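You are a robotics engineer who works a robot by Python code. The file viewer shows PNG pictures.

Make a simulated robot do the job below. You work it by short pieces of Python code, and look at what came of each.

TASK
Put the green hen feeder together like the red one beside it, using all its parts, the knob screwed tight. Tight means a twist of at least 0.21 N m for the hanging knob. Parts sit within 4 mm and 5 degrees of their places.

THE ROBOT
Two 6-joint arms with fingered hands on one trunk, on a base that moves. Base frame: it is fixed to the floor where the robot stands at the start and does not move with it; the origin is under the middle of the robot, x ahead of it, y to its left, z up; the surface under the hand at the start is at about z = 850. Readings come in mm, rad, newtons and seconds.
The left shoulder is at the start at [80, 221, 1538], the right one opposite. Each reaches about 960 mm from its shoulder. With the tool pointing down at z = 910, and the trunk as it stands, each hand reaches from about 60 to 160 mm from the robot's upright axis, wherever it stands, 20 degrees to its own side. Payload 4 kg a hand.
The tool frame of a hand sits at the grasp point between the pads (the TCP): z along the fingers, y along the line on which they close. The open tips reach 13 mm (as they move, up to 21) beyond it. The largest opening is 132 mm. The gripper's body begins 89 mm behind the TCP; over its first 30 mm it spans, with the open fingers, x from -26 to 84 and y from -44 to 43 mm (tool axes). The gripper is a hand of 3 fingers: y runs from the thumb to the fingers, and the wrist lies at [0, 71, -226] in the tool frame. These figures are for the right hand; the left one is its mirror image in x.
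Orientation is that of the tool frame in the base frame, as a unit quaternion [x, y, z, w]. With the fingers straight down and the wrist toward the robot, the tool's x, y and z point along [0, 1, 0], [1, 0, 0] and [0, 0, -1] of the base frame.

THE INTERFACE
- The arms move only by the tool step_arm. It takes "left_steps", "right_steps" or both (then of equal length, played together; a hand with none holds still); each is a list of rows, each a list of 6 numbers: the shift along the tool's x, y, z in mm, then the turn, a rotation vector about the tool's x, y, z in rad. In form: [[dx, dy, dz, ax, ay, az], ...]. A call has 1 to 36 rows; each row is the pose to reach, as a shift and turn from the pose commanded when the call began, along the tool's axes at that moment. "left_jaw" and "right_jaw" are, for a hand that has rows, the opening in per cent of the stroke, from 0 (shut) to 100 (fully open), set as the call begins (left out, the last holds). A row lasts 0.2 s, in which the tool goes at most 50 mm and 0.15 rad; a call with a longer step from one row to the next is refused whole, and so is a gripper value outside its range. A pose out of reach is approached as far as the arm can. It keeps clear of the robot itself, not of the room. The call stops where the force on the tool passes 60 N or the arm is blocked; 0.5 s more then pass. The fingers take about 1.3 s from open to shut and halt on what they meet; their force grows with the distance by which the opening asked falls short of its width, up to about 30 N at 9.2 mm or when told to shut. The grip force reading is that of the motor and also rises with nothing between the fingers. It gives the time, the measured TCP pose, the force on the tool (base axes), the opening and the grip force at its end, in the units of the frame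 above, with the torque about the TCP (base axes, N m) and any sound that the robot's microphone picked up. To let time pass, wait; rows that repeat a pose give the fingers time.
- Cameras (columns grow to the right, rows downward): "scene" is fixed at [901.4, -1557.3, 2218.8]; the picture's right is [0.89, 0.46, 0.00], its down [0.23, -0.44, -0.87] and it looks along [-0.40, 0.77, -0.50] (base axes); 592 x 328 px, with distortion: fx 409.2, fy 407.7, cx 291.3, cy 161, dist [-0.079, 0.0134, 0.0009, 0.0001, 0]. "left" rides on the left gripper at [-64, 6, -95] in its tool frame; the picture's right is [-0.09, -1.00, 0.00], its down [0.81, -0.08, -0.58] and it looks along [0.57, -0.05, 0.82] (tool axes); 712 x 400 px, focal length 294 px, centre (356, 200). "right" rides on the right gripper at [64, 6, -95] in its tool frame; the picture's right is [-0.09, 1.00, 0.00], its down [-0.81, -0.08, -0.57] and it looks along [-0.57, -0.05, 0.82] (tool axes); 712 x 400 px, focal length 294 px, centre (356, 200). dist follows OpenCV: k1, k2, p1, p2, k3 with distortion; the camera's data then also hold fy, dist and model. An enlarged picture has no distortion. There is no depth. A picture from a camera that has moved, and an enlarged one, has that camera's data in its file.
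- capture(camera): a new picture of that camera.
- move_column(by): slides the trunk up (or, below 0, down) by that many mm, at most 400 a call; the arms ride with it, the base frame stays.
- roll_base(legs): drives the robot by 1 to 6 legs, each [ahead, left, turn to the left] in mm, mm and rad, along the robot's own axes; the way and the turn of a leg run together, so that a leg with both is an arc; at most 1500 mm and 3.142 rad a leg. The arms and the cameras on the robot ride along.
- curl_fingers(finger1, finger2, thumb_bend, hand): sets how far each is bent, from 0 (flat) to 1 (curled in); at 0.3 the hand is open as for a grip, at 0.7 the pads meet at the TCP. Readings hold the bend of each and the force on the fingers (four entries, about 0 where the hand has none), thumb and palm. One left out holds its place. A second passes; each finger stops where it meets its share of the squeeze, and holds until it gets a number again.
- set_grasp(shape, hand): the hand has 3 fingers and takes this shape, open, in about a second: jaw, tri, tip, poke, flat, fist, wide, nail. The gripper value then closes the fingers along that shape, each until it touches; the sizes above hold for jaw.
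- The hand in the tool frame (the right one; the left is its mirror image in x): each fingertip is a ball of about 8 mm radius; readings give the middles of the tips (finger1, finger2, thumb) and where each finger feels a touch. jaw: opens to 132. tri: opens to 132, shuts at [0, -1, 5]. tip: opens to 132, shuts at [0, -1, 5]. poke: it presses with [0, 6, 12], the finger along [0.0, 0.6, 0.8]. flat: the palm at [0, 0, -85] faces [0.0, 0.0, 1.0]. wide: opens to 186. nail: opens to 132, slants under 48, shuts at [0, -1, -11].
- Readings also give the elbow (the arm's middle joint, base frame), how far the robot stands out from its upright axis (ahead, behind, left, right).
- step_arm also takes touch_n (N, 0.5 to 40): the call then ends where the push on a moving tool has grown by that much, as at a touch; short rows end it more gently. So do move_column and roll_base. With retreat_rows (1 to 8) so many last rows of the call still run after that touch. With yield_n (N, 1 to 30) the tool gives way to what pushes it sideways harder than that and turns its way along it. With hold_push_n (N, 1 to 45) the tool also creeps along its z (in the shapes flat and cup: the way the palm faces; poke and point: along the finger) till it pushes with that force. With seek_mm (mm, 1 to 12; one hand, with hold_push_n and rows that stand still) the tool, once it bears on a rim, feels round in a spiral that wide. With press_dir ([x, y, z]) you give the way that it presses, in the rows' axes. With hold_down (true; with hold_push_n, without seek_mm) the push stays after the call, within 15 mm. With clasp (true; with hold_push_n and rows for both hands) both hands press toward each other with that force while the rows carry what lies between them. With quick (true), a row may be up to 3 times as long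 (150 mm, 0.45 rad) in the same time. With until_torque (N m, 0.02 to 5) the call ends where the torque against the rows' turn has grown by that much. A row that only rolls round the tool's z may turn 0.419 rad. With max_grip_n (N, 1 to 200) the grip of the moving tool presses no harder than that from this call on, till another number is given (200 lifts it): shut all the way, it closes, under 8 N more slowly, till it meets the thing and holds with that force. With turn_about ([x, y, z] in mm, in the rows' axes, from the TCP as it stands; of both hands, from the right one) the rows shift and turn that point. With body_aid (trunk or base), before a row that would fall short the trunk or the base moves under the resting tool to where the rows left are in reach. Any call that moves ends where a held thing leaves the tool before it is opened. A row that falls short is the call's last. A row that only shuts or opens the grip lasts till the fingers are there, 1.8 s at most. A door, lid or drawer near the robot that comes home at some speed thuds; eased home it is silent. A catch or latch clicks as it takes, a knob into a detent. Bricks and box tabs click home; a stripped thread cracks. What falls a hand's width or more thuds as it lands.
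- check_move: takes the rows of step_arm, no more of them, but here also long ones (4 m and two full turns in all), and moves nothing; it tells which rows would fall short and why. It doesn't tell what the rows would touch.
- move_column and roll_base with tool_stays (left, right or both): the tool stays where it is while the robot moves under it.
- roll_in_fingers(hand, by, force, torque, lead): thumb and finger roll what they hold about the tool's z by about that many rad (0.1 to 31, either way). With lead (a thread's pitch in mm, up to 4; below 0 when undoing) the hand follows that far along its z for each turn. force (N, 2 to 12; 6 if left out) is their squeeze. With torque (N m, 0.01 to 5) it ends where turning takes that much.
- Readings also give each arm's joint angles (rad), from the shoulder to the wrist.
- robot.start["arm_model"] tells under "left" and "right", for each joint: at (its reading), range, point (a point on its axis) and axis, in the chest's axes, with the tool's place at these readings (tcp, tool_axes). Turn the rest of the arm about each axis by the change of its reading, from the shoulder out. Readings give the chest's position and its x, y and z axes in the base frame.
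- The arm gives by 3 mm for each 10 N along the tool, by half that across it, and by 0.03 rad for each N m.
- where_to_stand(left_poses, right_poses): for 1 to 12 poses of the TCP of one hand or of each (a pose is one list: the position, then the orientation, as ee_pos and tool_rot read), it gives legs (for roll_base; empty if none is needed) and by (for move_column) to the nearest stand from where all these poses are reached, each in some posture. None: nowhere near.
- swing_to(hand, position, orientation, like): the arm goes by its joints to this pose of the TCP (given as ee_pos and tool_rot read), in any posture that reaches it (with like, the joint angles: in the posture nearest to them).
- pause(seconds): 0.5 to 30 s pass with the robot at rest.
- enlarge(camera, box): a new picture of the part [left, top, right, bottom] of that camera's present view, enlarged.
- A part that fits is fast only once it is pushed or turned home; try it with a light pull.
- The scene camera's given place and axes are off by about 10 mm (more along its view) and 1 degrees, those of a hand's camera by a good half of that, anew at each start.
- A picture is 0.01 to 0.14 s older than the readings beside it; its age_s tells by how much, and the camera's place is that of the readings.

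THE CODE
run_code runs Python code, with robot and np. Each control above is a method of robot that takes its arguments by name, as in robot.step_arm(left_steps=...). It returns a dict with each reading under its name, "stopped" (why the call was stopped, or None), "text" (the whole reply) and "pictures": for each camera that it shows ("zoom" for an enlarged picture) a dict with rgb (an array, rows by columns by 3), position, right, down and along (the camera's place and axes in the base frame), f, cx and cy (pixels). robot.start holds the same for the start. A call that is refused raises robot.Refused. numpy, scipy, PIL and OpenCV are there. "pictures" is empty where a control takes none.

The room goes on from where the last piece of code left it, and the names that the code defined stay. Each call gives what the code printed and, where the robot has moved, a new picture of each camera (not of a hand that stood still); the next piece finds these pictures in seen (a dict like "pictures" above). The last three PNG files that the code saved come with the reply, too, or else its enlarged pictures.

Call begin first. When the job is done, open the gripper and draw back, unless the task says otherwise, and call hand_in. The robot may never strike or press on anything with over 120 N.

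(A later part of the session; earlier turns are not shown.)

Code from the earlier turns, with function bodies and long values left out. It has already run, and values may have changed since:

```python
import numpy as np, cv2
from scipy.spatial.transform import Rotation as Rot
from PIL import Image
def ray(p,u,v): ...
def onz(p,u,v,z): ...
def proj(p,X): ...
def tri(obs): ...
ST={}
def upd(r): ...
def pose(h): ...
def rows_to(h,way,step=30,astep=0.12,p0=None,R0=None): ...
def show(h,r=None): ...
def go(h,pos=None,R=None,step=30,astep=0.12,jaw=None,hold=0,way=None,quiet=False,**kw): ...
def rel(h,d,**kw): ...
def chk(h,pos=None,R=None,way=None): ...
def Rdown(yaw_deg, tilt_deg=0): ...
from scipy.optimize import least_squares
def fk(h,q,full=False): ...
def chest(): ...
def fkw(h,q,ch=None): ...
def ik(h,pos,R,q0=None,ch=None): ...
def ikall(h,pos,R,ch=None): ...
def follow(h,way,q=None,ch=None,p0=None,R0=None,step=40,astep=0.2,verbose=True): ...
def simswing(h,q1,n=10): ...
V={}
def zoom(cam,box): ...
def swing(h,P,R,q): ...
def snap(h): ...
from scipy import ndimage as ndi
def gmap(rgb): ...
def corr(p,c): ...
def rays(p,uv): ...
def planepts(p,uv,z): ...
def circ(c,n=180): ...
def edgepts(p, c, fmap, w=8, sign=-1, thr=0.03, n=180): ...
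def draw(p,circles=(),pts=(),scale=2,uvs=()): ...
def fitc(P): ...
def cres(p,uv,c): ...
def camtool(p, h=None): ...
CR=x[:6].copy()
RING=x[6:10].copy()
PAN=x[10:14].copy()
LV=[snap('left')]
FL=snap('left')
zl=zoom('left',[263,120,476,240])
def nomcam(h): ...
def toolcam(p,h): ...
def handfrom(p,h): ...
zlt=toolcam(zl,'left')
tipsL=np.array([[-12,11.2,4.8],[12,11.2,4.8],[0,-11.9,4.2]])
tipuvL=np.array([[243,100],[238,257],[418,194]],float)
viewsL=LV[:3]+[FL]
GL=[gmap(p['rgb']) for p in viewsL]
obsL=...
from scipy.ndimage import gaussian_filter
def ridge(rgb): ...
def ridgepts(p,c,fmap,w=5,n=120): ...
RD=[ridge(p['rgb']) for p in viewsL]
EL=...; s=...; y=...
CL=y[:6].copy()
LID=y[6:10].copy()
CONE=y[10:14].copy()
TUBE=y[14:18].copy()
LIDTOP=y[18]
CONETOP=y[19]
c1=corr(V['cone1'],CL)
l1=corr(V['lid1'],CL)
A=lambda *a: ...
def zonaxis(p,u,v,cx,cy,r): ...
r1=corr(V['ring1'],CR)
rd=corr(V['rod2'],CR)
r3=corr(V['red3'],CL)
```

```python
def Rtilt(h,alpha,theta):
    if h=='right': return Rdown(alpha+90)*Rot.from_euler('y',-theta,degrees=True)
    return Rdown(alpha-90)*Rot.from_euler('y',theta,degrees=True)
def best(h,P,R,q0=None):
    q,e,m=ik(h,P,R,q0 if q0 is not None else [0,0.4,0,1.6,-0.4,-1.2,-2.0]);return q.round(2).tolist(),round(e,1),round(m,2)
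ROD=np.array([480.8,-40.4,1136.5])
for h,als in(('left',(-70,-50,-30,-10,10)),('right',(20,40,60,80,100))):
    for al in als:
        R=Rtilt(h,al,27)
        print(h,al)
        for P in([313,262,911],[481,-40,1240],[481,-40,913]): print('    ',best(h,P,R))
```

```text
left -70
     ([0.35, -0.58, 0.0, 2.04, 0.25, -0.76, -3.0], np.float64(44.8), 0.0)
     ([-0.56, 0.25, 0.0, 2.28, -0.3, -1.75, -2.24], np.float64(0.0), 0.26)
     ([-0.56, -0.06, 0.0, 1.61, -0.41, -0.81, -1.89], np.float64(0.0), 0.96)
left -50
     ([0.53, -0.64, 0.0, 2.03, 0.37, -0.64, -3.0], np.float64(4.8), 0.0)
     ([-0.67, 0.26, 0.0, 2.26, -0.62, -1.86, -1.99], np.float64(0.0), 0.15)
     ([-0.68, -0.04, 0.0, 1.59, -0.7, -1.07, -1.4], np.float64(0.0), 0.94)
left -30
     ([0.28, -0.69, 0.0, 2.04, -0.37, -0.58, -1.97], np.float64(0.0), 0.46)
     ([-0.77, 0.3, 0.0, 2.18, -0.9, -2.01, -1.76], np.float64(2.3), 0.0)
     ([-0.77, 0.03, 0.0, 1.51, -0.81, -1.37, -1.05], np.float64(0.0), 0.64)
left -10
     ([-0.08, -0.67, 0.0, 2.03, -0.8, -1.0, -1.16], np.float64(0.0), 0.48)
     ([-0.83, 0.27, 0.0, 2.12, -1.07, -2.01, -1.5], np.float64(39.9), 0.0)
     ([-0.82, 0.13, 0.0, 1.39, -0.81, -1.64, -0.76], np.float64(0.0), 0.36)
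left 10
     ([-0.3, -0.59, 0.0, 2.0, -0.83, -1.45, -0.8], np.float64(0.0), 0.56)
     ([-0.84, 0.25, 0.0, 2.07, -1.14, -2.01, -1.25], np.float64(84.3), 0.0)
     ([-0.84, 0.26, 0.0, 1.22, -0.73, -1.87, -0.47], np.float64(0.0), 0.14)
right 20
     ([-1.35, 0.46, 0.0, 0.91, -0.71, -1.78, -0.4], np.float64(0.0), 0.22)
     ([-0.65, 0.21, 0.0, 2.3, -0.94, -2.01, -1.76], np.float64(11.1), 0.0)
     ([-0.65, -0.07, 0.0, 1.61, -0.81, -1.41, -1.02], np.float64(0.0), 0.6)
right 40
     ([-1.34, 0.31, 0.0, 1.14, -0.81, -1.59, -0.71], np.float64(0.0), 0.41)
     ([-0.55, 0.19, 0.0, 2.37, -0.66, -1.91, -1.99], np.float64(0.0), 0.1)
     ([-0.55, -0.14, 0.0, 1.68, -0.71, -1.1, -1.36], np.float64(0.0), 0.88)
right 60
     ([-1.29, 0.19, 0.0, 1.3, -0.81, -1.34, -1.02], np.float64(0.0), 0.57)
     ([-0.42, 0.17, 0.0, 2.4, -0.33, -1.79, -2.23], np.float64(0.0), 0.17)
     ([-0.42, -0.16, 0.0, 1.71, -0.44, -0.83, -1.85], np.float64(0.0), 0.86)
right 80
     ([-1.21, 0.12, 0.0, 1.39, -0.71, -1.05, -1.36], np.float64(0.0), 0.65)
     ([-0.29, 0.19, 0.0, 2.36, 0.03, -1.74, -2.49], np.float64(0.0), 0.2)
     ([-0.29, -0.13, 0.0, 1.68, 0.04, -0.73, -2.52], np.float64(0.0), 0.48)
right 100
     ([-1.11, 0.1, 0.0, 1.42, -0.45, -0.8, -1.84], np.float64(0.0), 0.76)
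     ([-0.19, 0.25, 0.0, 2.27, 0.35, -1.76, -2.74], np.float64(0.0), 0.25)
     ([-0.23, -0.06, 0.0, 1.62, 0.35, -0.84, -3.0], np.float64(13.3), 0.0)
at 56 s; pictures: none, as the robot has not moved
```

```python
wl=[([310,490,1120],Rdown(-115))]
follow('left',wl)
go('left',way=wl,jaw=100)
Rc=Rtilt('right',70,27)
way=[([640,-230,1120],Rtilt('right',60,15)),([560,-190,1220],Rc),([380,120,1220],Rc),([325,240,1060],Rc)]
follow('right',way);chk('right',way=way)
print(ST['chest position'])
```

```text
end q [ 0.79 -0.1   0.    2.35 -0.22 -1.58 -2.88] min margin 0.1 max err 0.0
left pos [ 309.4  488.9 1119.6] z [ 0.002 -0.011 -1.   ] y [-0.426 -0.905  0.009] F [-0.2, 0.2, 0.5] T [0.0, -0.01, -0.04] w 131.2 g 0.1 stop None
end q [-1.21  0.12  0.    1.83 -0.69 -1.5  -1.52] min margin 0.16 max err 0.0
every row is in reach
right fingertips at the last pose, as now bent (base frame): [[311.0, 236.0, 1050.0], [319.0, 256.0, 1061.0], [337.0, 237.0, 1056.0]]
[3.4, 1.1, 1534.8]
at 58 s; pictures: scene, left
```

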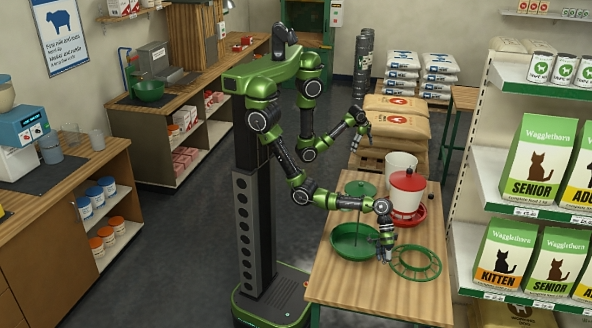

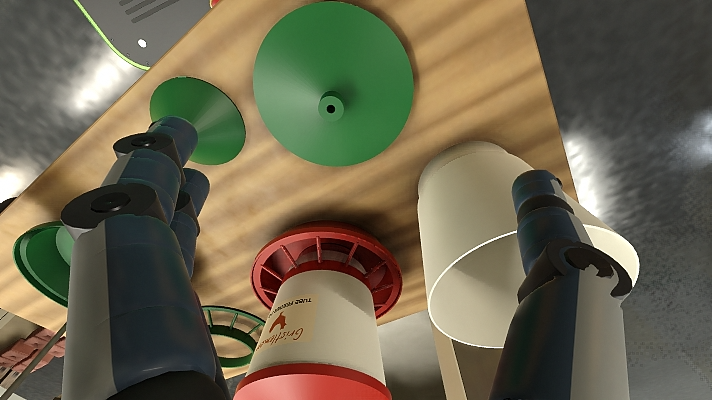

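```python
OBS={'rod':(480.8,-40.4,4,1137),'pan':(480.5,-40.3,131,895),'red':(630,312,100,1105),'redpan':(630,312,131,895),'redknob':(630,312,18,1175),'tube':(527,578,92,1051),'lid':(339,445,97,885),'lidboss':(339,445,15,903),'knob':(730,553,18,900),'table':(500,100,2000,850)}
def armpts(h,q,ch=None,fw=40):
    P,A_,pts=fkw(h,q,ch);o=[];sg=1 if h=='right' else -1
    for a,b,r_ in((pts[2],pts[3],65),(pts[3],pts[4],65),(pts[4],pts[5],50),(pts[5],pts[6],55)):
        for s in np.linspace(0,1,6):o.append((*(a+(b-a)*s),r_))
    T=lambda v:P+A_@np.array(v,float)
    for s in np.linspace(0,1,3):o.append((*(pts[6]+(T([0,10,-135])-pts[6])*s),45))
    for y_ in(-25,0,25):
        for z_ in(-105,-125):o.append((*T([0,y_,z_]),28))
    o.append((*T([64*sg,6,-100]),26))
    for y_ in(-fw-10,fw+10):o.append((*T([0,y_,-40]),24))
    return np.array(o)
def clear(h,way,q=None,p0=None,R0=None,ch=None,fw=40,skip=()):
    q=np.array(ST[h+'_joint angles'] if q is None else q)
    if p0 is None: p0,R0=pose(h)
    res={};worst=9;we=0
    oh='left' if h=='right' else 'right';O=armpts(oh,np.array(ST[oh+'_joint angles']),ch,60)
    for r_ in rows_to(h,way,30,0.15,p0,R0):
        q,e,m=ik(h,p0+R0.apply(r_[:3]),R0*Rot.from_rotvec(r_[3:]),q,ch);worst=min(worst,m);we=max(we,e)
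        X=armpts(h,q,ch,fw)
        for k,(cx,cy,r,zt) in OBS.items():
            if k in skip: continue
            dr=np.hypot(X[:,0]-cx,X[:,1]-cy)-r;dz=X[:,2]-zt
            d=np.where((dr>0)&(dz>0),np.hypot(dr,dz),np.maximum(dr,dz))-X[:,3]
            res[k]=min(res.get(k,1e9),d.min())
        # shelf plane beyond the table's far edge
        d=-(X[:,0]-980)*0.9755-(X[:,1]+300)*0.22+30-X[:,3];res['shelf']=min(res.get('shelf',1e9),d.min())
        d=np.linalg.norm(X[:,None,:3]-O[None,:,:3],axis=2)-X[:,None,3]-O[None,:,3];res['otherarm']=min(res.get('otherarm',1e9),d.min())
    print('q',q.round(2),'margin',round(worst,2),'err',round(we,1),{k:int(v) for k,v in res.items() if v<80})
    return q
way=[([640,-230,1120],Rtilt('right',60,15)),([560,-190,1220],Rc),([380,120,1220],Rc),([313,250,1000],Rc)]
clear('right',way)
```

```text
q [-1.25  0.11  0.    1.67 -0.72 -1.39 -1.38] margin 0.16 err 0.0 {'otherarm': 7}
at 58 s; pictures: none, as the robot has not moved
```

```python
wl=[([330,600,1200],Rdown(-105)),([340,720,1220],Rdown(-95))]
clear('left',wl)
go('left',way=wl)
clear('right',way)
```

```text
q [ 1.03  0.55  0.    1.79 -0.29 -1.69 -2.82] margin 0.1 err 0.0 {}
left pos [ 340.  718. 1221.] z [ 0.     0.008 -1.   ] y [-0.084 -0.996 -0.008] F [-0.7, 0.5, 0.2] T [-0.02, -0.02, -0.03] w 131.2 g 0.1 stop None
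q [-1.25  0.11  0.    1.68 -0.72 -1.39 -1.38] margin 0.16 err 0.0 {}
at 61 s; pictures: scene, left
```

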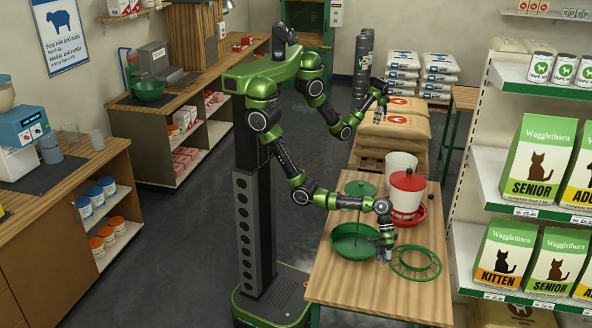

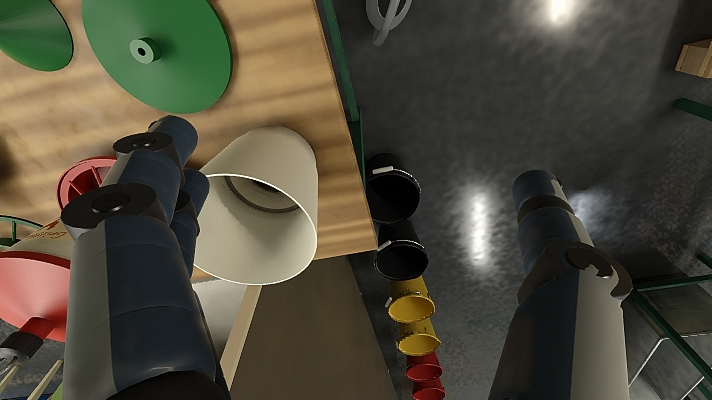

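```python
def zoomat(h,X,half=40,C=None):
    p=snap(h);C=(CR if h=='right' else CL) if C is None else C
    u,v=proj(corr(p,C),X)[0];hw=half*1.78
    u=float(np.clip(u,hw,712-hw));v=float(np.clip(v,half,400-half))
    z=zoom(h,[int(u-hw),int(v-half),int(u+hw),int(v+half)]);z['hand']=p['hand'];return z
def sheet(pics,name='m.png',cols=2):
    ims=[p['rgb'] if isinstance(p,dict) else p for p in pics]
    H=max(i.shape[0] for i in ims);W=max(i.shape[1] for i in ims)
    ims=[np.pad(i,((0,H-i.shape[0]),(0,W-i.shape[1]),(0,0))) for i in ims]
    while len(ims)%cols: ims.append(np.zeros_like(ims[0]))
    Image.fromarray(np.vstack([np.hstack(ims[i:i+cols]) for i in range(0,len(ims),cols)])).save(name)
def mark(p,C,circles=(),pts=()):
    return draw(corr(p,C),circles,pts,scale=1)
go('right',way=[([640,-230,1120],Rtilt('right',60,15)),([560,-150,1200],Rc)],jaw=60)
RZ=[]
for P in ([550,-60,1195],[481,-40,1195],[481,-40,1165],[420,-20,1195]):
    go('right',P,Rc);RZ.append(zoomat('right',ROD,35))
sheet([mark(z,CR,pts=[ROD]) for z in RZ])
```

```text
right pos [ 559.4 -151.  1201. ] z [ 0.156  0.425 -0.892] y [-0.939  0.344 -0.001] F [-0.6, 0.0, 0.4] T [0.01, 0.02, -0.01] w 78.8 g 0.0 stop None
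right pos [ 550.5  -58.9 1193.8] z [ 0.157  0.423 -0.892] y [-0.939  0.343 -0.003] F [0.2, -0.6, 0.4] T [0.02, -0.02, 0.03] w 78.8 g 0.0 stop None
right pos [ 482.7  -39.2 1197.4] z [ 0.15   0.431 -0.89 ] y [-0.942  0.336  0.004] F [-0.2, 0.4, 0.7] T [0.01, 0.0, 0.03] w 78.8 g 0.2 stop None
right pos [ 480.9  -41.1 1165.7] z [ 0.151  0.432 -0.889] y [-0.94   0.342  0.007] F [0.9, -0.4, -0.2] T [0.03, 0.0, 0.04] w 78.8 g 0.0 stop None
right pos [ 418.9  -19.9 1193.5] z [ 0.166  0.42  -0.892] y [-0.939  0.345 -0.012] F [1.2, -0.2, 1.3] T [0.01, 0.0, 0.03] w 78.8 g 0.1 stop None
at 68 s; pictures: scene, right, m.png
```

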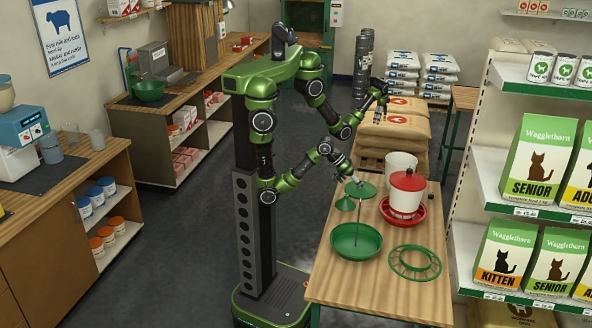

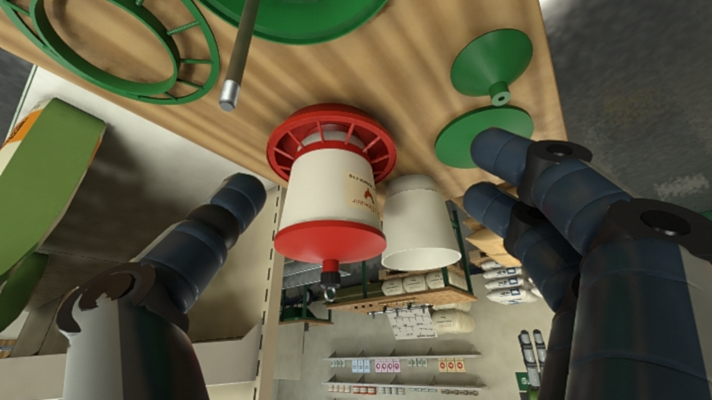

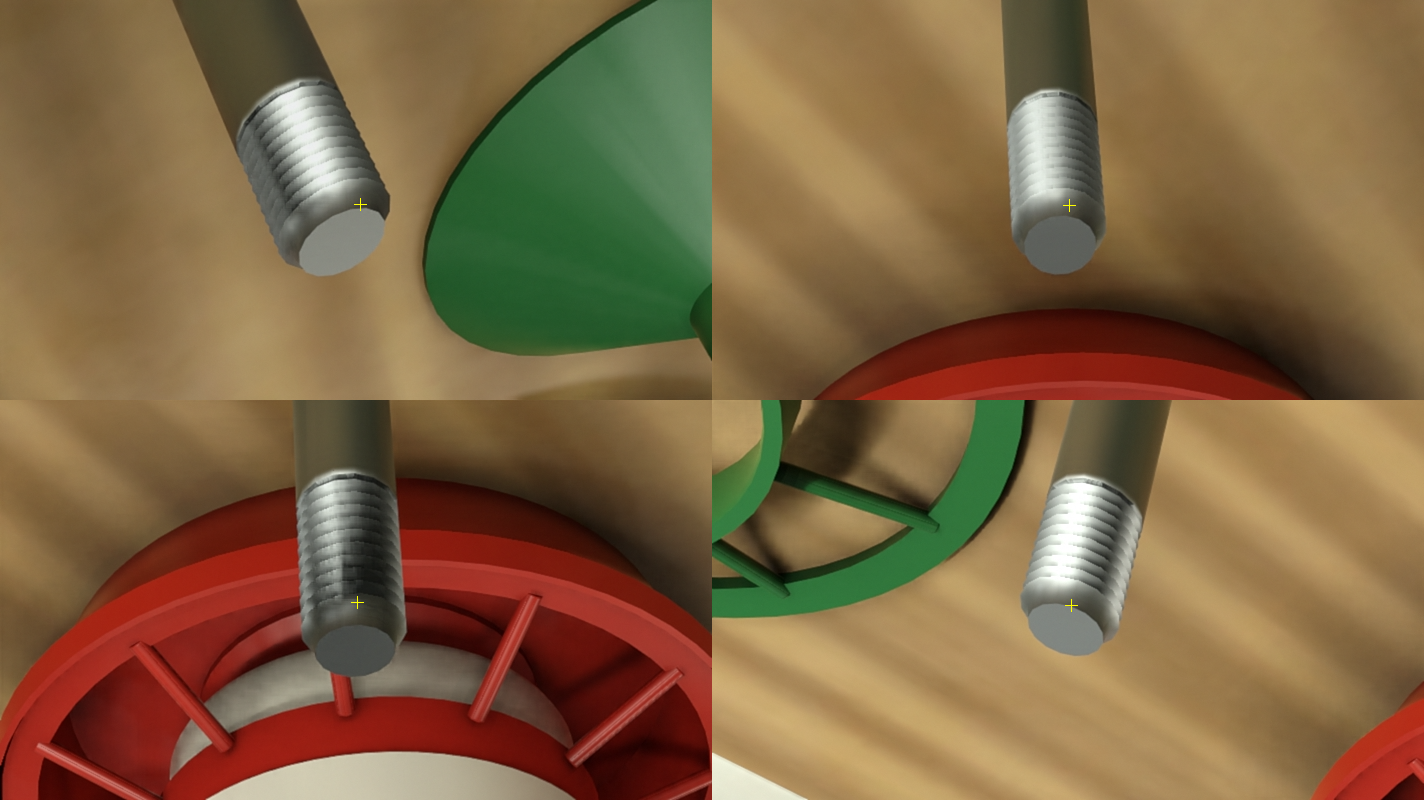

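```python
ob=[(RZ[0],342,242),(RZ[1],348,244),(RZ[2],355,250),(RZ[3],354,229)]
X,e=tri([(corr(p,CR),u,v) for p,u,v in ob]);print(X,e)
ROD=X.copy()
go('right',way=[([380,120,1195],Rc),([313,255,990],Rc)],jaw=45)
cz=zoomat('right',[313,261.5,CONETOP],50)
sheet([mark(cz,CR,circles=[[313,261.5,CONETOP,13],CONE],pts=[[313,261.5,CONETOP]])],cols=1)
```

```text
[ 482.27   -38.881 1138.373] [0.2939655820613891, 0.26314303844299797, 0.8691736562705542, 0.8175302070419042]
right pos [312.2 257.3 989.8] z [ 0.151  0.428 -0.891] y [-0.941  0.338  0.002] F [-0.1, 0.4, 0.8] T [-0.02, -0.01, 0.04] w 59.0 g 0.1 stop None
at 72 s; pictures: scene, right, m.png
```

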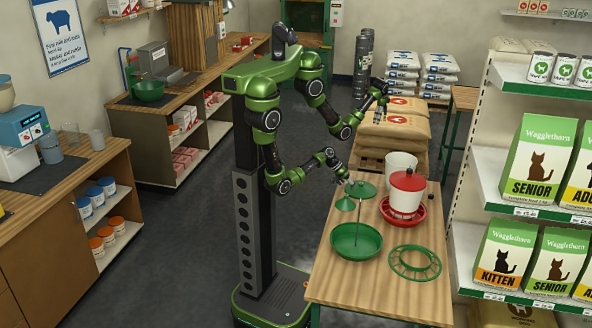

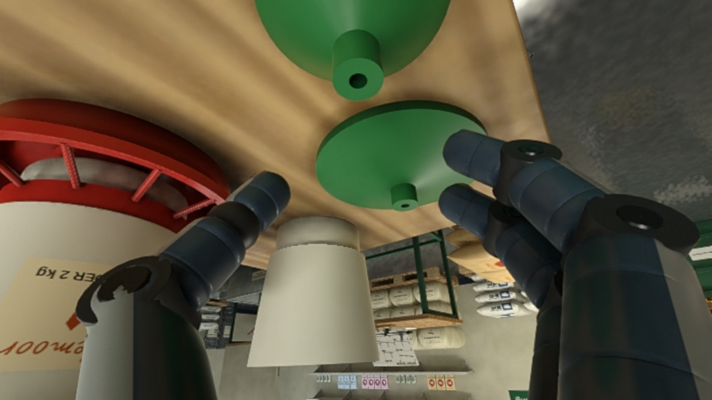

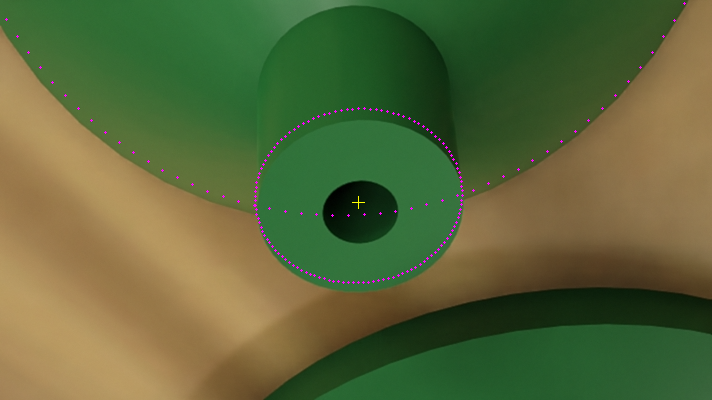

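```python
V['tube1']=zoom('right',[180,205,460,375])
V['red4']=zoom('right',[0,90,240,225])
Pg=np.array([313,262.3,912.5])-Rc.apply([0,1,4.5])
go('right',Pg+[0,0,25],Rc,step=15)
go('right',Pg,Rc,step=8,touch_n=4)
p=snap('right');print(handfrom(p,'right')[0],Pg)
```

```text
right pos [311.  258.1 942.8] z [ 0.154  0.425 -0.892] y [-0.938  0.346  0.003] F [1.2, -1.1, 0.0] T [0.05, 0.02, 0.01] w 59.0 g 0.0 stop None
right pos [313.8 259.8 914.5] z [ 0.157  0.429 -0.89 ] y [-0.941  0.337 -0.003] F [-0.2, 0.4, 0.2] T [-0.02, -0.01, -0.02] w 59.0 g 0.1 stop None
[314.967 261.77  913.994] [313.241 260.038 916.51 ]
at 75 s; pictures: scene, right, 099_zoom.png, 100_zoom.png
```

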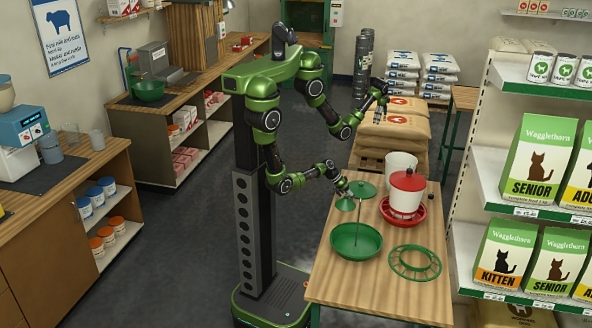

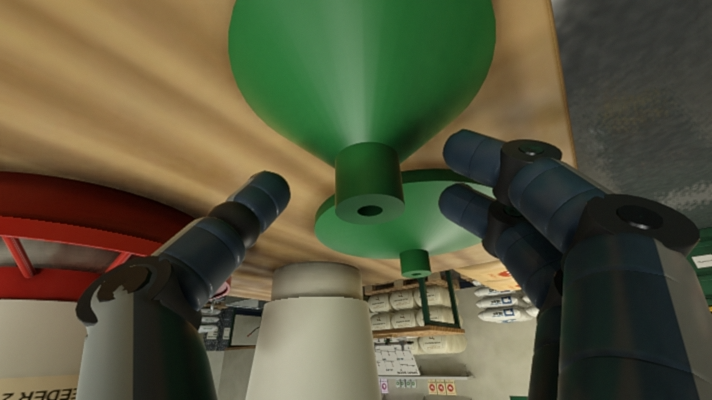

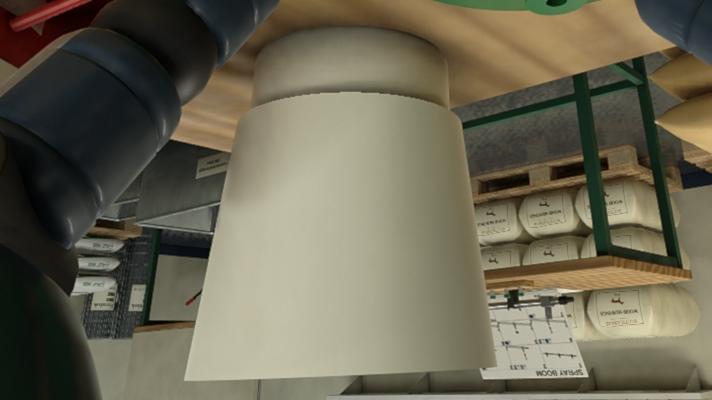

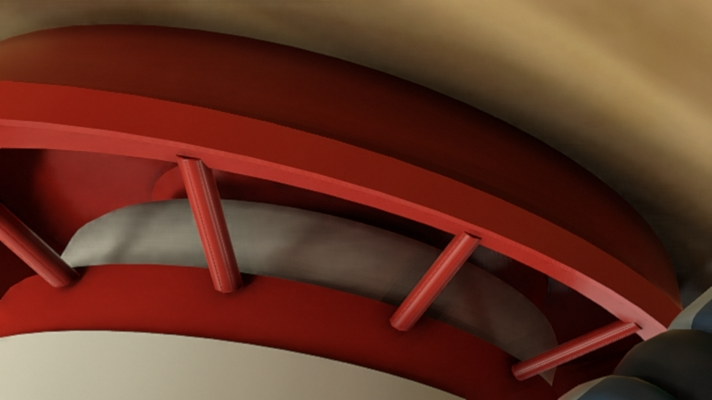

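```python
def cpose(h):
    return handfrom(snap(h),h)
def fine(h,P=None,R=None,step=10,astep=0.1,hold=0,jaw=None,way=None,**kw):
    p0,R0=cpose(h)
    rows=rows_to(h,way if way is not None else [(P,R)],step,astep,p0,R0);rows+=[rows[-1]]*hold
    a={h+'_steps':rows}
    if jaw is not None:a[h+'_jaw']=jaw
    r=upd(robot.step_arm(**a,**kw));p1,R1=handfrom(r['pictures'][h],h) if h in r['pictures'] else cpose(h)
    tgt=(way[-1][1] if way is not None else R)
    print(h,'cam-pos',p1.round(1),'roterr',None if tgt is None else np.degrees((R1*tgt.inv()).as_rotvec()).round(2),'F',ST[h+'_wrist_force'],'T',ST[h+'_ft_torque'],'w',ST[h+'_gripper_width'],'g',ST[h+'_grip_force'],'stop',r['stopped'])
    return r
def still(h,n=1,jaw=None,**kw):
    a={h+'_steps':[[0]*6]*n}
    if jaw is not None:a[h+'_jaw']=jaw
    r=upd(robot.step_arm(**a,**kw));print(h,'F',ST[h+'_wrist_force'],'T',ST[h+'_ft_torque'],'w',ST[h+'_gripper_width'],'g',ST[h+'_grip_force'],'ff',ST[h+'_finger forces'],'tips',ST[h+'_fingertips'],r['stopped']);return r
fine('right',Pg,Rc)
r=still('right',6,jaw=0,max_grip_n=7)
print(r['text'])
```

```text
right cam-pos [312.5 261.6 918.1] roterr [ 0.04 -0.08 -0.18] F [0.2, -0.1, 0.2] T [-0.01, 0.0, 0.0] w 59.0 g 0.0 stop None
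right F [0.6, -0.1, -0.8] T [0.0, -0.01, 0.03] w 18.5 g 6.1 ff [3.0, 2.2, 0.0, 0.1, 5.4, 0.0] tips [[12.2, 18.6, 5.3], [-12.3, 15.6, 5.2], [0.3, -16.1, 4.0]] None
t: 78.5
left_ee_pos: [340.0, 718.1, 1221.0]
left_tool_rot: [0.999, -0.042, 0.0, -0.004]
left_wrist_force: [-0.4, 1.1, 0.0]
left_mean force: [-0.13, 0.08, 0.06]
left_ft_torque: [0.05, 0.02, 0.02]
left_gripper_width: 131.2
left_grip_force: 0.0
left_shape: tip
left_bend: [0.3, 0.3, 0.3]
left_finger forces: [0.0, 0.1, 0.1, 0.0, 0.0, 0.0]
left_fingertips: [[-12.2, 74.5, 5.2], [11.9, 73.9, 5.1], [-0.1, -76.0, 3.4]]
left_joint angles: [1.035, 0.532, 0.0, 1.824, -0.29, -1.693, -2.826]
left_elbow: [195.6, 411.6, 1231.2]
right_ee_pos: [312.8, 259.4, 917.6]
right_tool_rot: [-0.556, 0.798, 0.134, 0.193]
right_wrist_force: [0.6, -0.1, -0.8]
right_mean force: [0.12, -0.03, -0.1]
right_ft_torque: [0.0, -0.01, 0.03]
right_gripper_width: 18.5
right_grip_force: 6.1
right_shape: tip
right_bend: [0.64, 0.65, 0.65]
right_finger forces: [3.0, 2.2, 0.0, 0.1, 5.4, 0.0]
right_fingertips: [[12.2, 18.6, 5.3], [-12.3, 15.6, 5.2], [0.3, -16.1, 4.0]]
right_touch: [[9.6, 13.0, 6.3], [-8.3, 12.1, 3.4], [1.1, -10.7, 3.3]]
right_joint angles: [-1.262, 0.127, 0.0, 1.408, -0.778, -1.218, -1.19]
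right_elbow: [109.1, -139.2, 1168.8]
right joints allow a turn about the tool's z of: [4.538, -1.222]
trunk travel left (down, up): [-789.0, 51.0]
robot x, y, heading: [-2.1, 3.0, 0.003]
stands out: [388.0, 290.0, 806.0, 307.0]
chest position: [2.1, 3.7, 1535.3]
chest axes: [[1.0, 0.0, -0.0014], [0.0, 1.0, -0.0021], [0.0014, 0.0021, 1.0]]
at 78 s; pictures: scene, right
```

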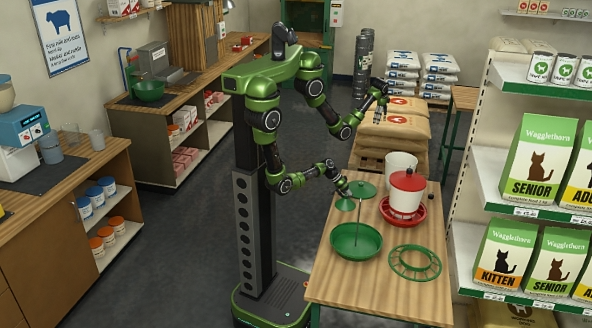

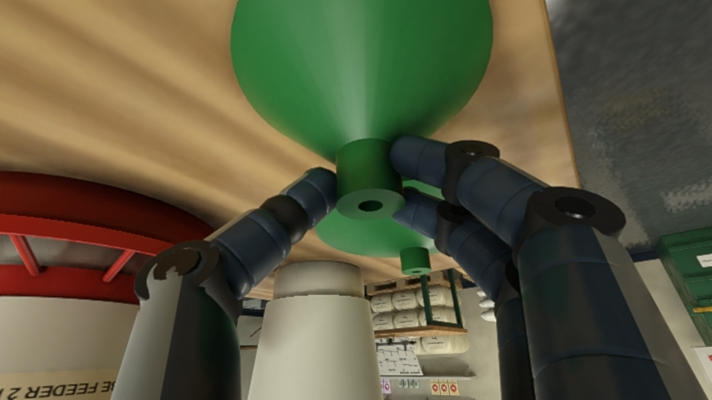

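```python
g0=snap('right');gz0=zoom('right',[270,130,470,240])
rel('right',[0,0,40],step=8)
g1=snap('right');gz1=zoom('right',[270,130,470,240])
still('right',3)
sheet([g0,g1,gz0,gz1])
```

```text
right pos [312.7 258.3 957.2] z [ 0.159  0.428 -0.89 ] y [-0.938  0.347 -0.001] F [0.2, 0.4, -0.5] T [0.0, 0.04, -0.01] w 18.3 g 6.9 stop None
right F [0.2, 0.6, -0.7] T [0.01, -0.01, -0.04] w 18.3 g 6.8 ff [3.1, 2.9, 0.1, 0.0, 6.1, 0.0] tips [[12.2, 18.6, 5.3], [-12.3, 15.6, 5.2], [0.3, -16.1, 4.0]] None
at 81 s; pictures: scene, right, m.png
```

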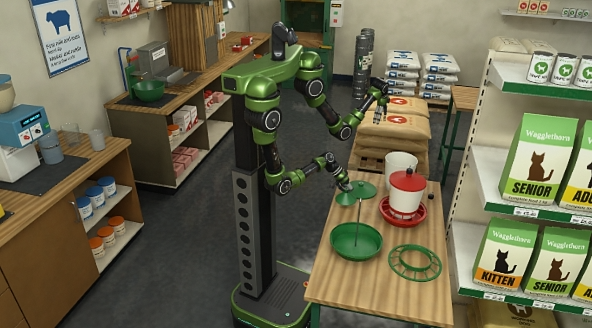

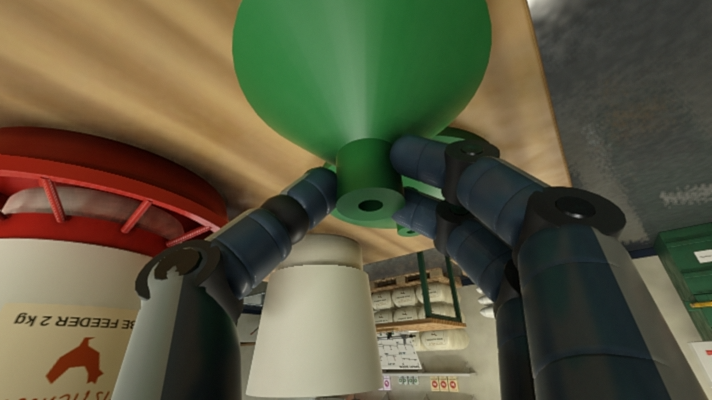

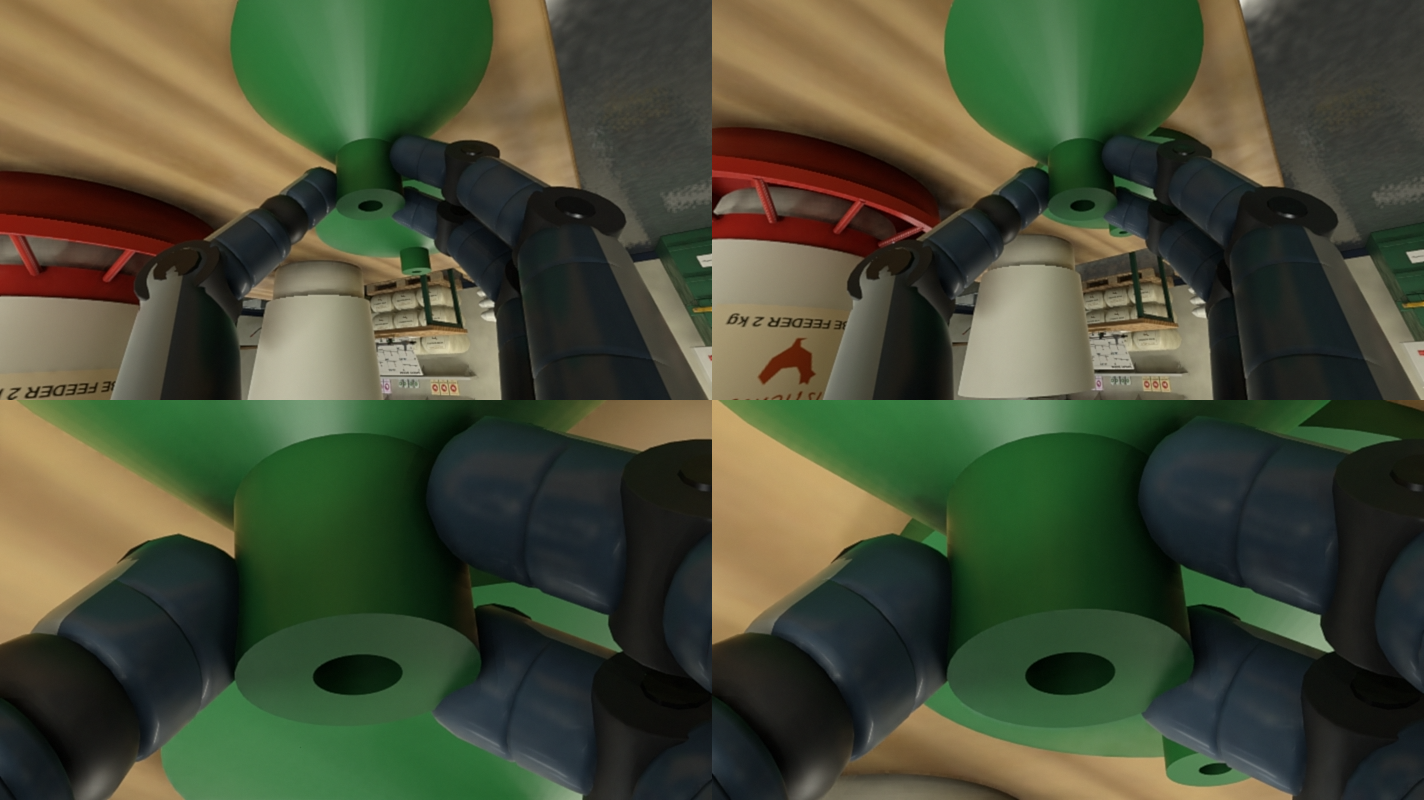

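```python
def circ3(c,a,off,r,n=360):
    a=a/np.linalg.norm(a);e1=np.cross(a,[0.3,1,0.1]);e1/=np.linalg.norm(e1);e2=np.cross(a,e1)
    t=np.linspace(0,2*np.pi,n,endpoint=False);return c+a*off+r*(np.cos(t)[:,None]*e1+np.sin(t)[:,None]*e2)
def dist2poly(uv,C):
    D=np.roll(C,-1,0)-C;d=uv[:,None]-C[None];i=np.linalg.norm(d-D/2,axis=2).argmin(1)
    dd=d[np.arange(len(uv)),i];Dn=D[i]/np.linalg.norm(D[i],axis=1)[:,None];return dd[:,0]*Dn[:,1]-dd[:,1]*Dn[:,0]
def edge3(p,X,fmap,w=5,thr=0.04,sign=-1):
    uv=proj(p,X);t=np.roll(uv,-1,0)-np.roll(uv,1,0);nn=np.c_[t[:,1],-t[:,0]];nn/=np.linalg.norm(nn,axis=1)[:,None]
    if np.sum(nn*(uv-uv.mean(0)))<0:nn=-nn
    s=np.arange(-w,w+.01,.25);out=[];H,W=fmap.shape
    for a,b in zip(uv,nn):
        P=a+s[:,None]*b
        if P[:,0].min()<1 or P[:,0].max()>W-2 or P[:,1].min()<1 or P[:,1].max()>H-2: continue
        v=ndi.map_coordinates(fmap,[P[:,1]-.5,P[:,0]-.5],order=1);g=ndi.gaussian_filter1d(v,2.5,order=1)*4
        g=np.abs(g) if sign==0 else g*sign
        i=g.argmax()
        if g[i]>thr and 2<i<len(s)-3: out.append(P[i])
    return np.array(out).reshape(-1,2)
def fitaxis(c0,a0,obs):
    # obs: list of (pic, uv, off, r, weight)
    a0=a0/np.linalg.norm(a0);e1=np.cross(a0,[0.3,1,0.1]);e1/=np.linalg.norm(e1);e2=np.cross(a0,e1)
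    def f(x):
        a=a0+x[3]*e1+x[4]*e2
        return np.concatenate([dist2poly(uv,proj(p,circ3(x[:3],a,off,r)))*w for p,uv,off,r,w in obs if len(uv)])
    s=least_squares(f,np.r_[c0,0,0],loss='soft_l1',f_scale=0.7,x_scale=[1,1,1,.02,.02]);a=a0+s.x[3]*e1+s.x[4]*e2
    return s.x[:3],a/np.linalg.norm(a),np.median(np.abs(s.fun))
def draw3(p,Xs,scale=1,uvs=()):
    im=cv2.resize(p['rgb'],None,fx=scale,fy=scale,interpolation=cv2.INTER_CUBIC).copy()
    for X in Xs:
        for u,v in proj(p,X[::3] if len(X)>200 else X)*scale:
            if abs(u)<1e4 and abs(v)<1e4: cv2.circle(im,(int(u),int(v)),1,(255,0,255),-1)
    for uv in uvs:
        for u,v in uv*scale: cv2.circle(im,(int(u),int(v)),1,(255,255,0),-1)
    return im
def tc(p,h): return corr(toolcam(p,h),CR if h=='right' else CL)
def conefit(g,gz,top,hole,c,a):
    T1,T2=tc(g,'right'),tc(gz,'right')
    for w in(8,3):
        e=edge3(T1,circ3(c,a,-70.3,60.2,200),gmap(g['rgb']),w=w,thr=0.08);e=e[e[:,1]<85]
        c,a,m=fitaxis(c,a,[(T1,e,-70.3,60.2,1),(T2,top,0,13,0.7),(T2,hole,0,4.8,0.7)])
    return c,a,m,[draw3(T1,[circ3(c,a,-70.3,60.2)],uvs=[e]),draw3(T2,[circ3(c,a,0,13),circ3(c,a,0,4.8)])]
up=Rc.inv().apply([0,0,1]);c0=np.array([0,1,4.5])+up*8
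cA,aA,m,imsA=conefit(g0,gz0,A([235,278],[360,209],[481,262],[360,325],[290,317]),A([313,277],[358,254],[402,271],[358,295]),c0,up);print(cA,aA,m,cpose('right')[1].apply(aA))
cB,aB,m,imsB=conefit(g1,gz1,A([236,278],[360,208],[482,262],[360,325],[290,317]),A([313,276],[358,252],[403,271],[358,295]),c0,up);print(cB,aB,m,cpose('right')[1].apply(aB))
sheet(imsA+imsB)
```

```text
[-3.284  1.631 -3.75 ] [-0.441  0.007 -0.897] 0.21844470316964004 [-0.014 -0.011  1.   ]
[-3.613  1.696 -3.243] [-0.428  0.008 -0.904] 0.21316326561251436 [-0.02  -0.025  1.   ]
at 81 s; pictures: m.png
```

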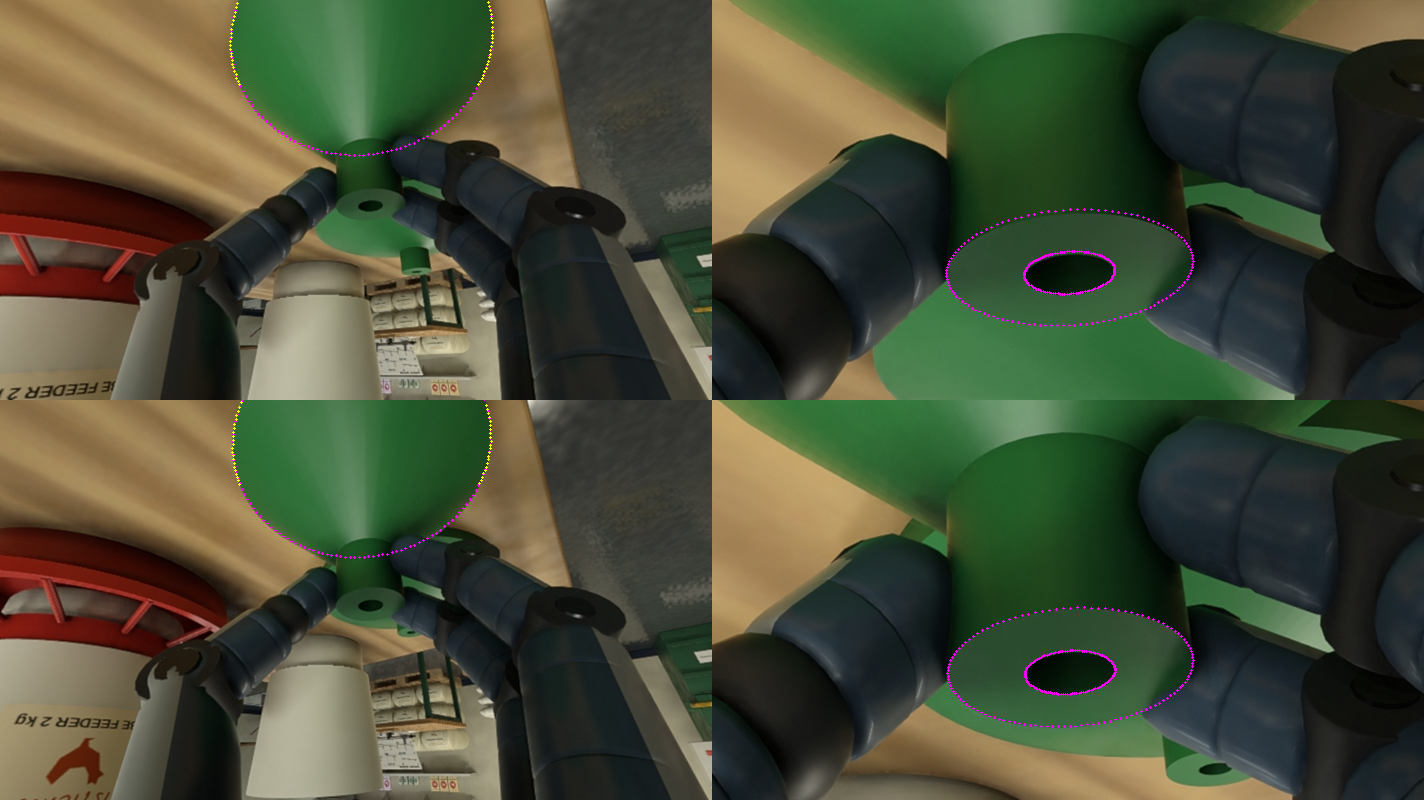

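```python
def alignR(R,a_tool,target=(0,0,1)):
    a=R.apply(a_tool);v=np.cross(a,target);s=np.linalg.norm(v)
    return (Rot.from_rotvec(v/s*np.arctan2(s,np.dot(a,target))) if s>1e-9 else Rot.identity())*R
Rc2=alignR(Rc,aB)
def Pfor(R,c_tool,X): return np.array(X,float)-R.apply(c_tool)
way=[([325,230,1120],Rc2),([380,110,1235],Rc2),(Pfor(Rc2,cB,[ROD[0],ROD[1],1232]),Rc2)]
clear('right',way);chk('right',way=way)
go('right',way=way,step=20)
g2=snap('right');gz2=zoom('right',[270,130,470,240])
sz=zoom('scene',[335,165,390,205])
sheet([gz2,gz1,sz])
```

```text
q [-0.34  0.17  0.    2.36 -0.16 -1.74 -2.37] margin 0.13 err 0.0 {'otherarm': 67}
every row is in reach
right fingertips at the last pose, as now bent (base frame): [[465.0, -43.0, 1218.0], [473.0, -23.0, 1229.0], [501.0, -45.0, 1224.0]]
right pos [ 341.1  193.6 1153.4] z [ 0.139  0.403 -0.905] y [-0.941  0.338  0.006] F [0.4, -0.3, -0.7] T [0.02, -0.02, 0.0] w 2.8 g 0.0 stop stopped in row 14 (right hand): the held thing left the tool; the commanded pose is now the measured one
at 85 s; pictures: scene, right, m.png
```

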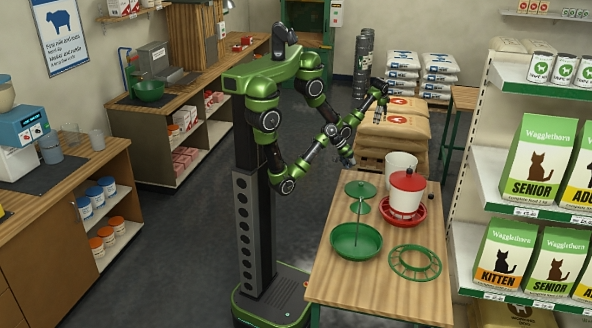

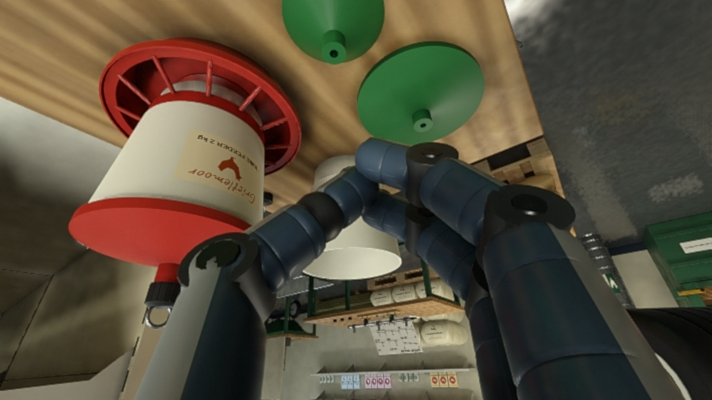

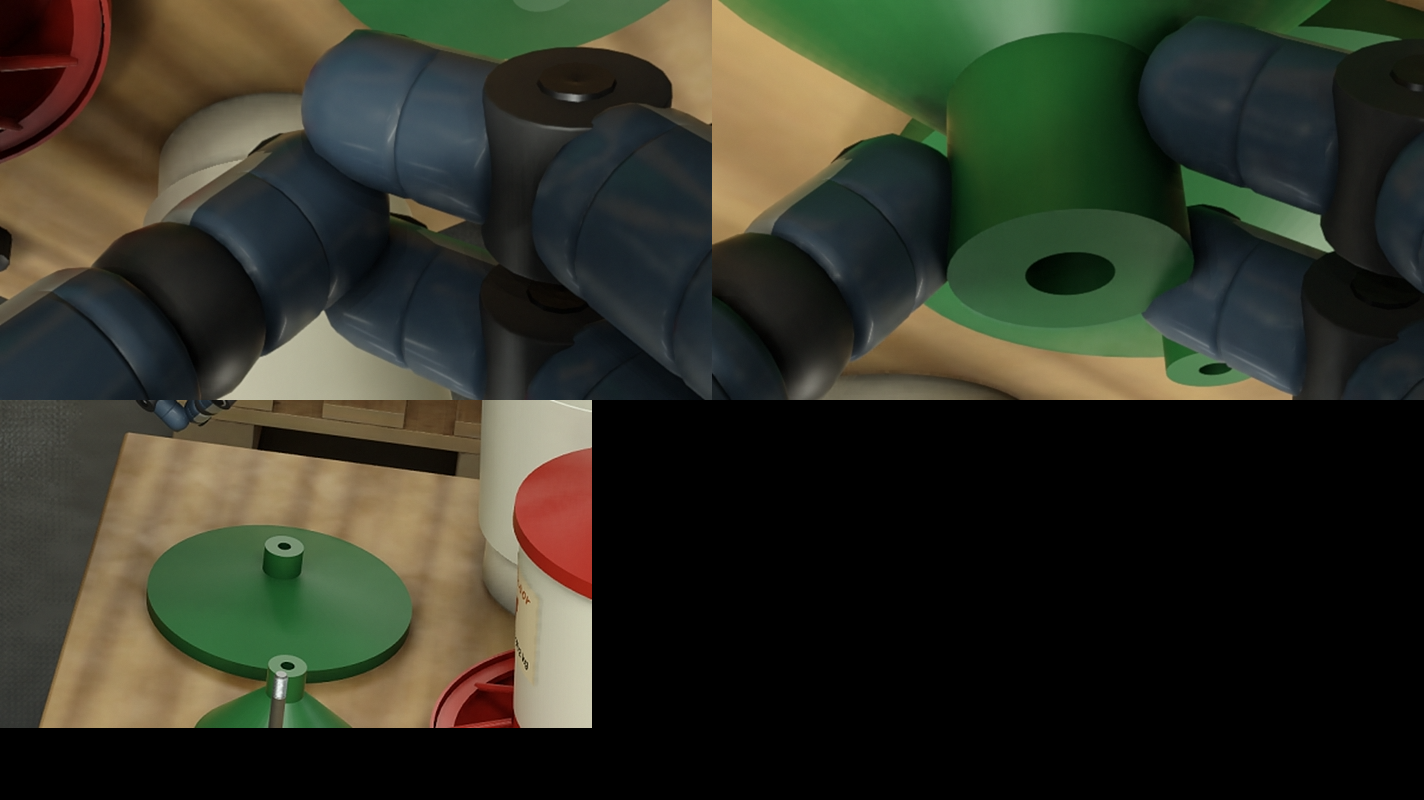

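```python
print({k:v for k,v in ST.items() if 'mean' in k or 'sound' in k or 'hear' in k})
print([k for k in ST])
p=corr(g2,CR)
X=onz(p,334,51,921.5);print('cone',X,'lid',onz(p,422,125,902.3))
cz=zoomat('right',X,45)
sheet([mark(g2,CR,circles=[LID,[X[0],X[1],851,60],TUBE]),mark(cz,CR,circles=[[X[0],X[1],851,60],[X[0],X[1],921.5,13]])])
```

```text
{'left_mean force': [-0.2, -0.16, 0.36], 'right_mean force': [0.0, -0.04, -0.44], 'heard': 'thud'}
['stopped', 't', 'left_ee_pos', 'left_tool_rot', 'left_wrist_force', 'left_ft_torque', 'left_gripper_width', 'left_grip_force', 'left_shape', 'left_bend', 'left_finger forces', 'left_fingertips', 'left_joint angles', 'left_elbow', 'right_ee_pos', 'right_tool_rot', 'right_wrist_force', 'right_ft_torque', 'right_gripper_width', 'right_grip_force', 'right_shape', 'right_bend', 'right_finger forces', 'right_fingertips', 'right_joint angles', 'right_elbow', 'trunk travel left (down, up)', 'robot x, y, heading', 'stands out', 'chest position', 'chest axes', 'arm_model', "left joints allow a turn about the tool's z of", "right joints allow a turn about the tool's z of", 'taken', 'left_mean force', 'right_mean force', 'right_touch', 'stopped in row 20 (right hand)', 'heard', 'stopped in row 14 (right hand)']
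cone [397.695 272.182 921.5  ] lid [341.836 441.813 902.3  ]
at 85 s; pictures: m.png
```

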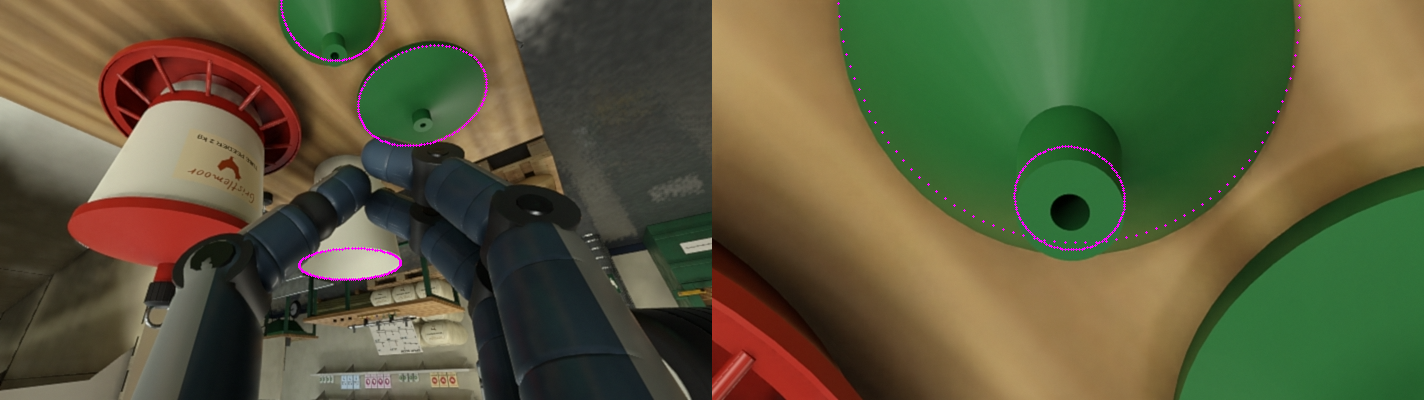

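```python
X=onz(corr(cz,CR),358,212,921.5);print(X)
Rc=Rtilt('right',70,25)
go('right',[X[0]-2,X[1]-8,985],Rc,jaw=45,max_grip_n=200)
cz=zoomat('right',X,45)
sheet([mark(cz,CR,circles=[[X[0],X[1],851,60],[X[0],X[1],921.5,13]],pts=[X])],cols=1)
```

```text
[399.111 274.828 921.5  ]
right pos [399.  270.  984.7] z [ 0.139  0.403 -0.905] y [-0.941  0.338  0.006] F [0.9, 0.1, -0.6] T [-0.01, -0.02, 0.0] w 58.9 g 0.0 stop None
at 86 s; pictures: scene, right, m.png
```

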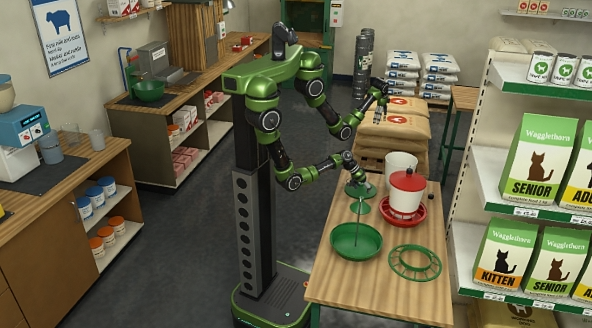

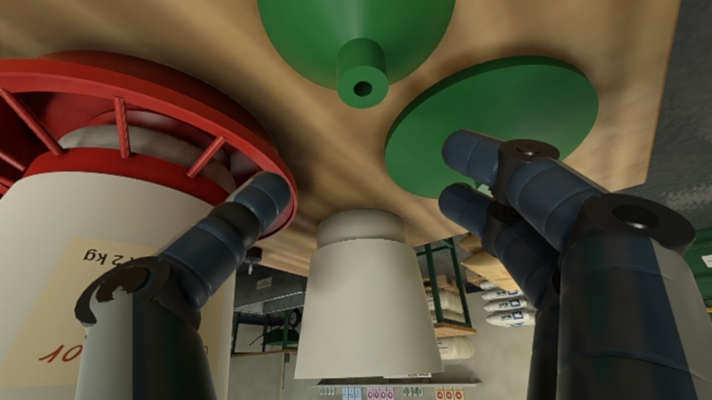

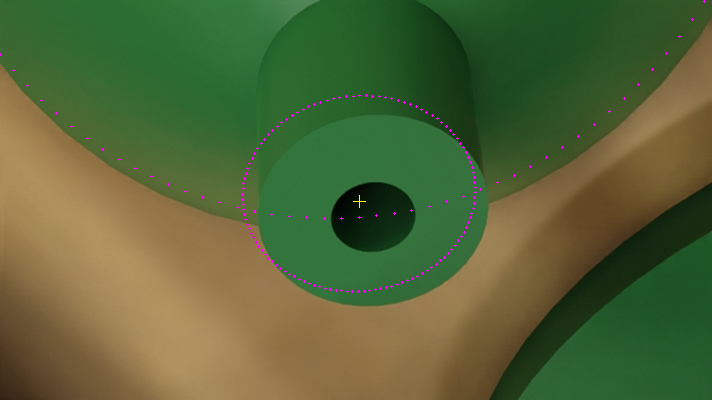

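```python
X=onz(corr(cz,CR),373.5,217,921.5);print(X)
up=Rc.inv().apply([0,0,1]);cdes=np.array([0,1.2,4.7])+up*10.5
fine('right',Pfor(Rc,cdes,X),Rc,step=10)
g0=snap('right');gz0=zoom('right',[270,130,470,240]);print(cdes)
```

```text
[398.498 277.516 921.5  ]
right cam-pos [397.  273.4 913.3] roterr [-0.17 -0.16 -0.21] F [0.4, -0.2, 0.3] T [0.01, -0.02, 0.0] w 58.9 g 0.0 stop None
[-4.437  1.2   -4.816]
at 89 s; pictures: scene, right, 135_zoom.png
```

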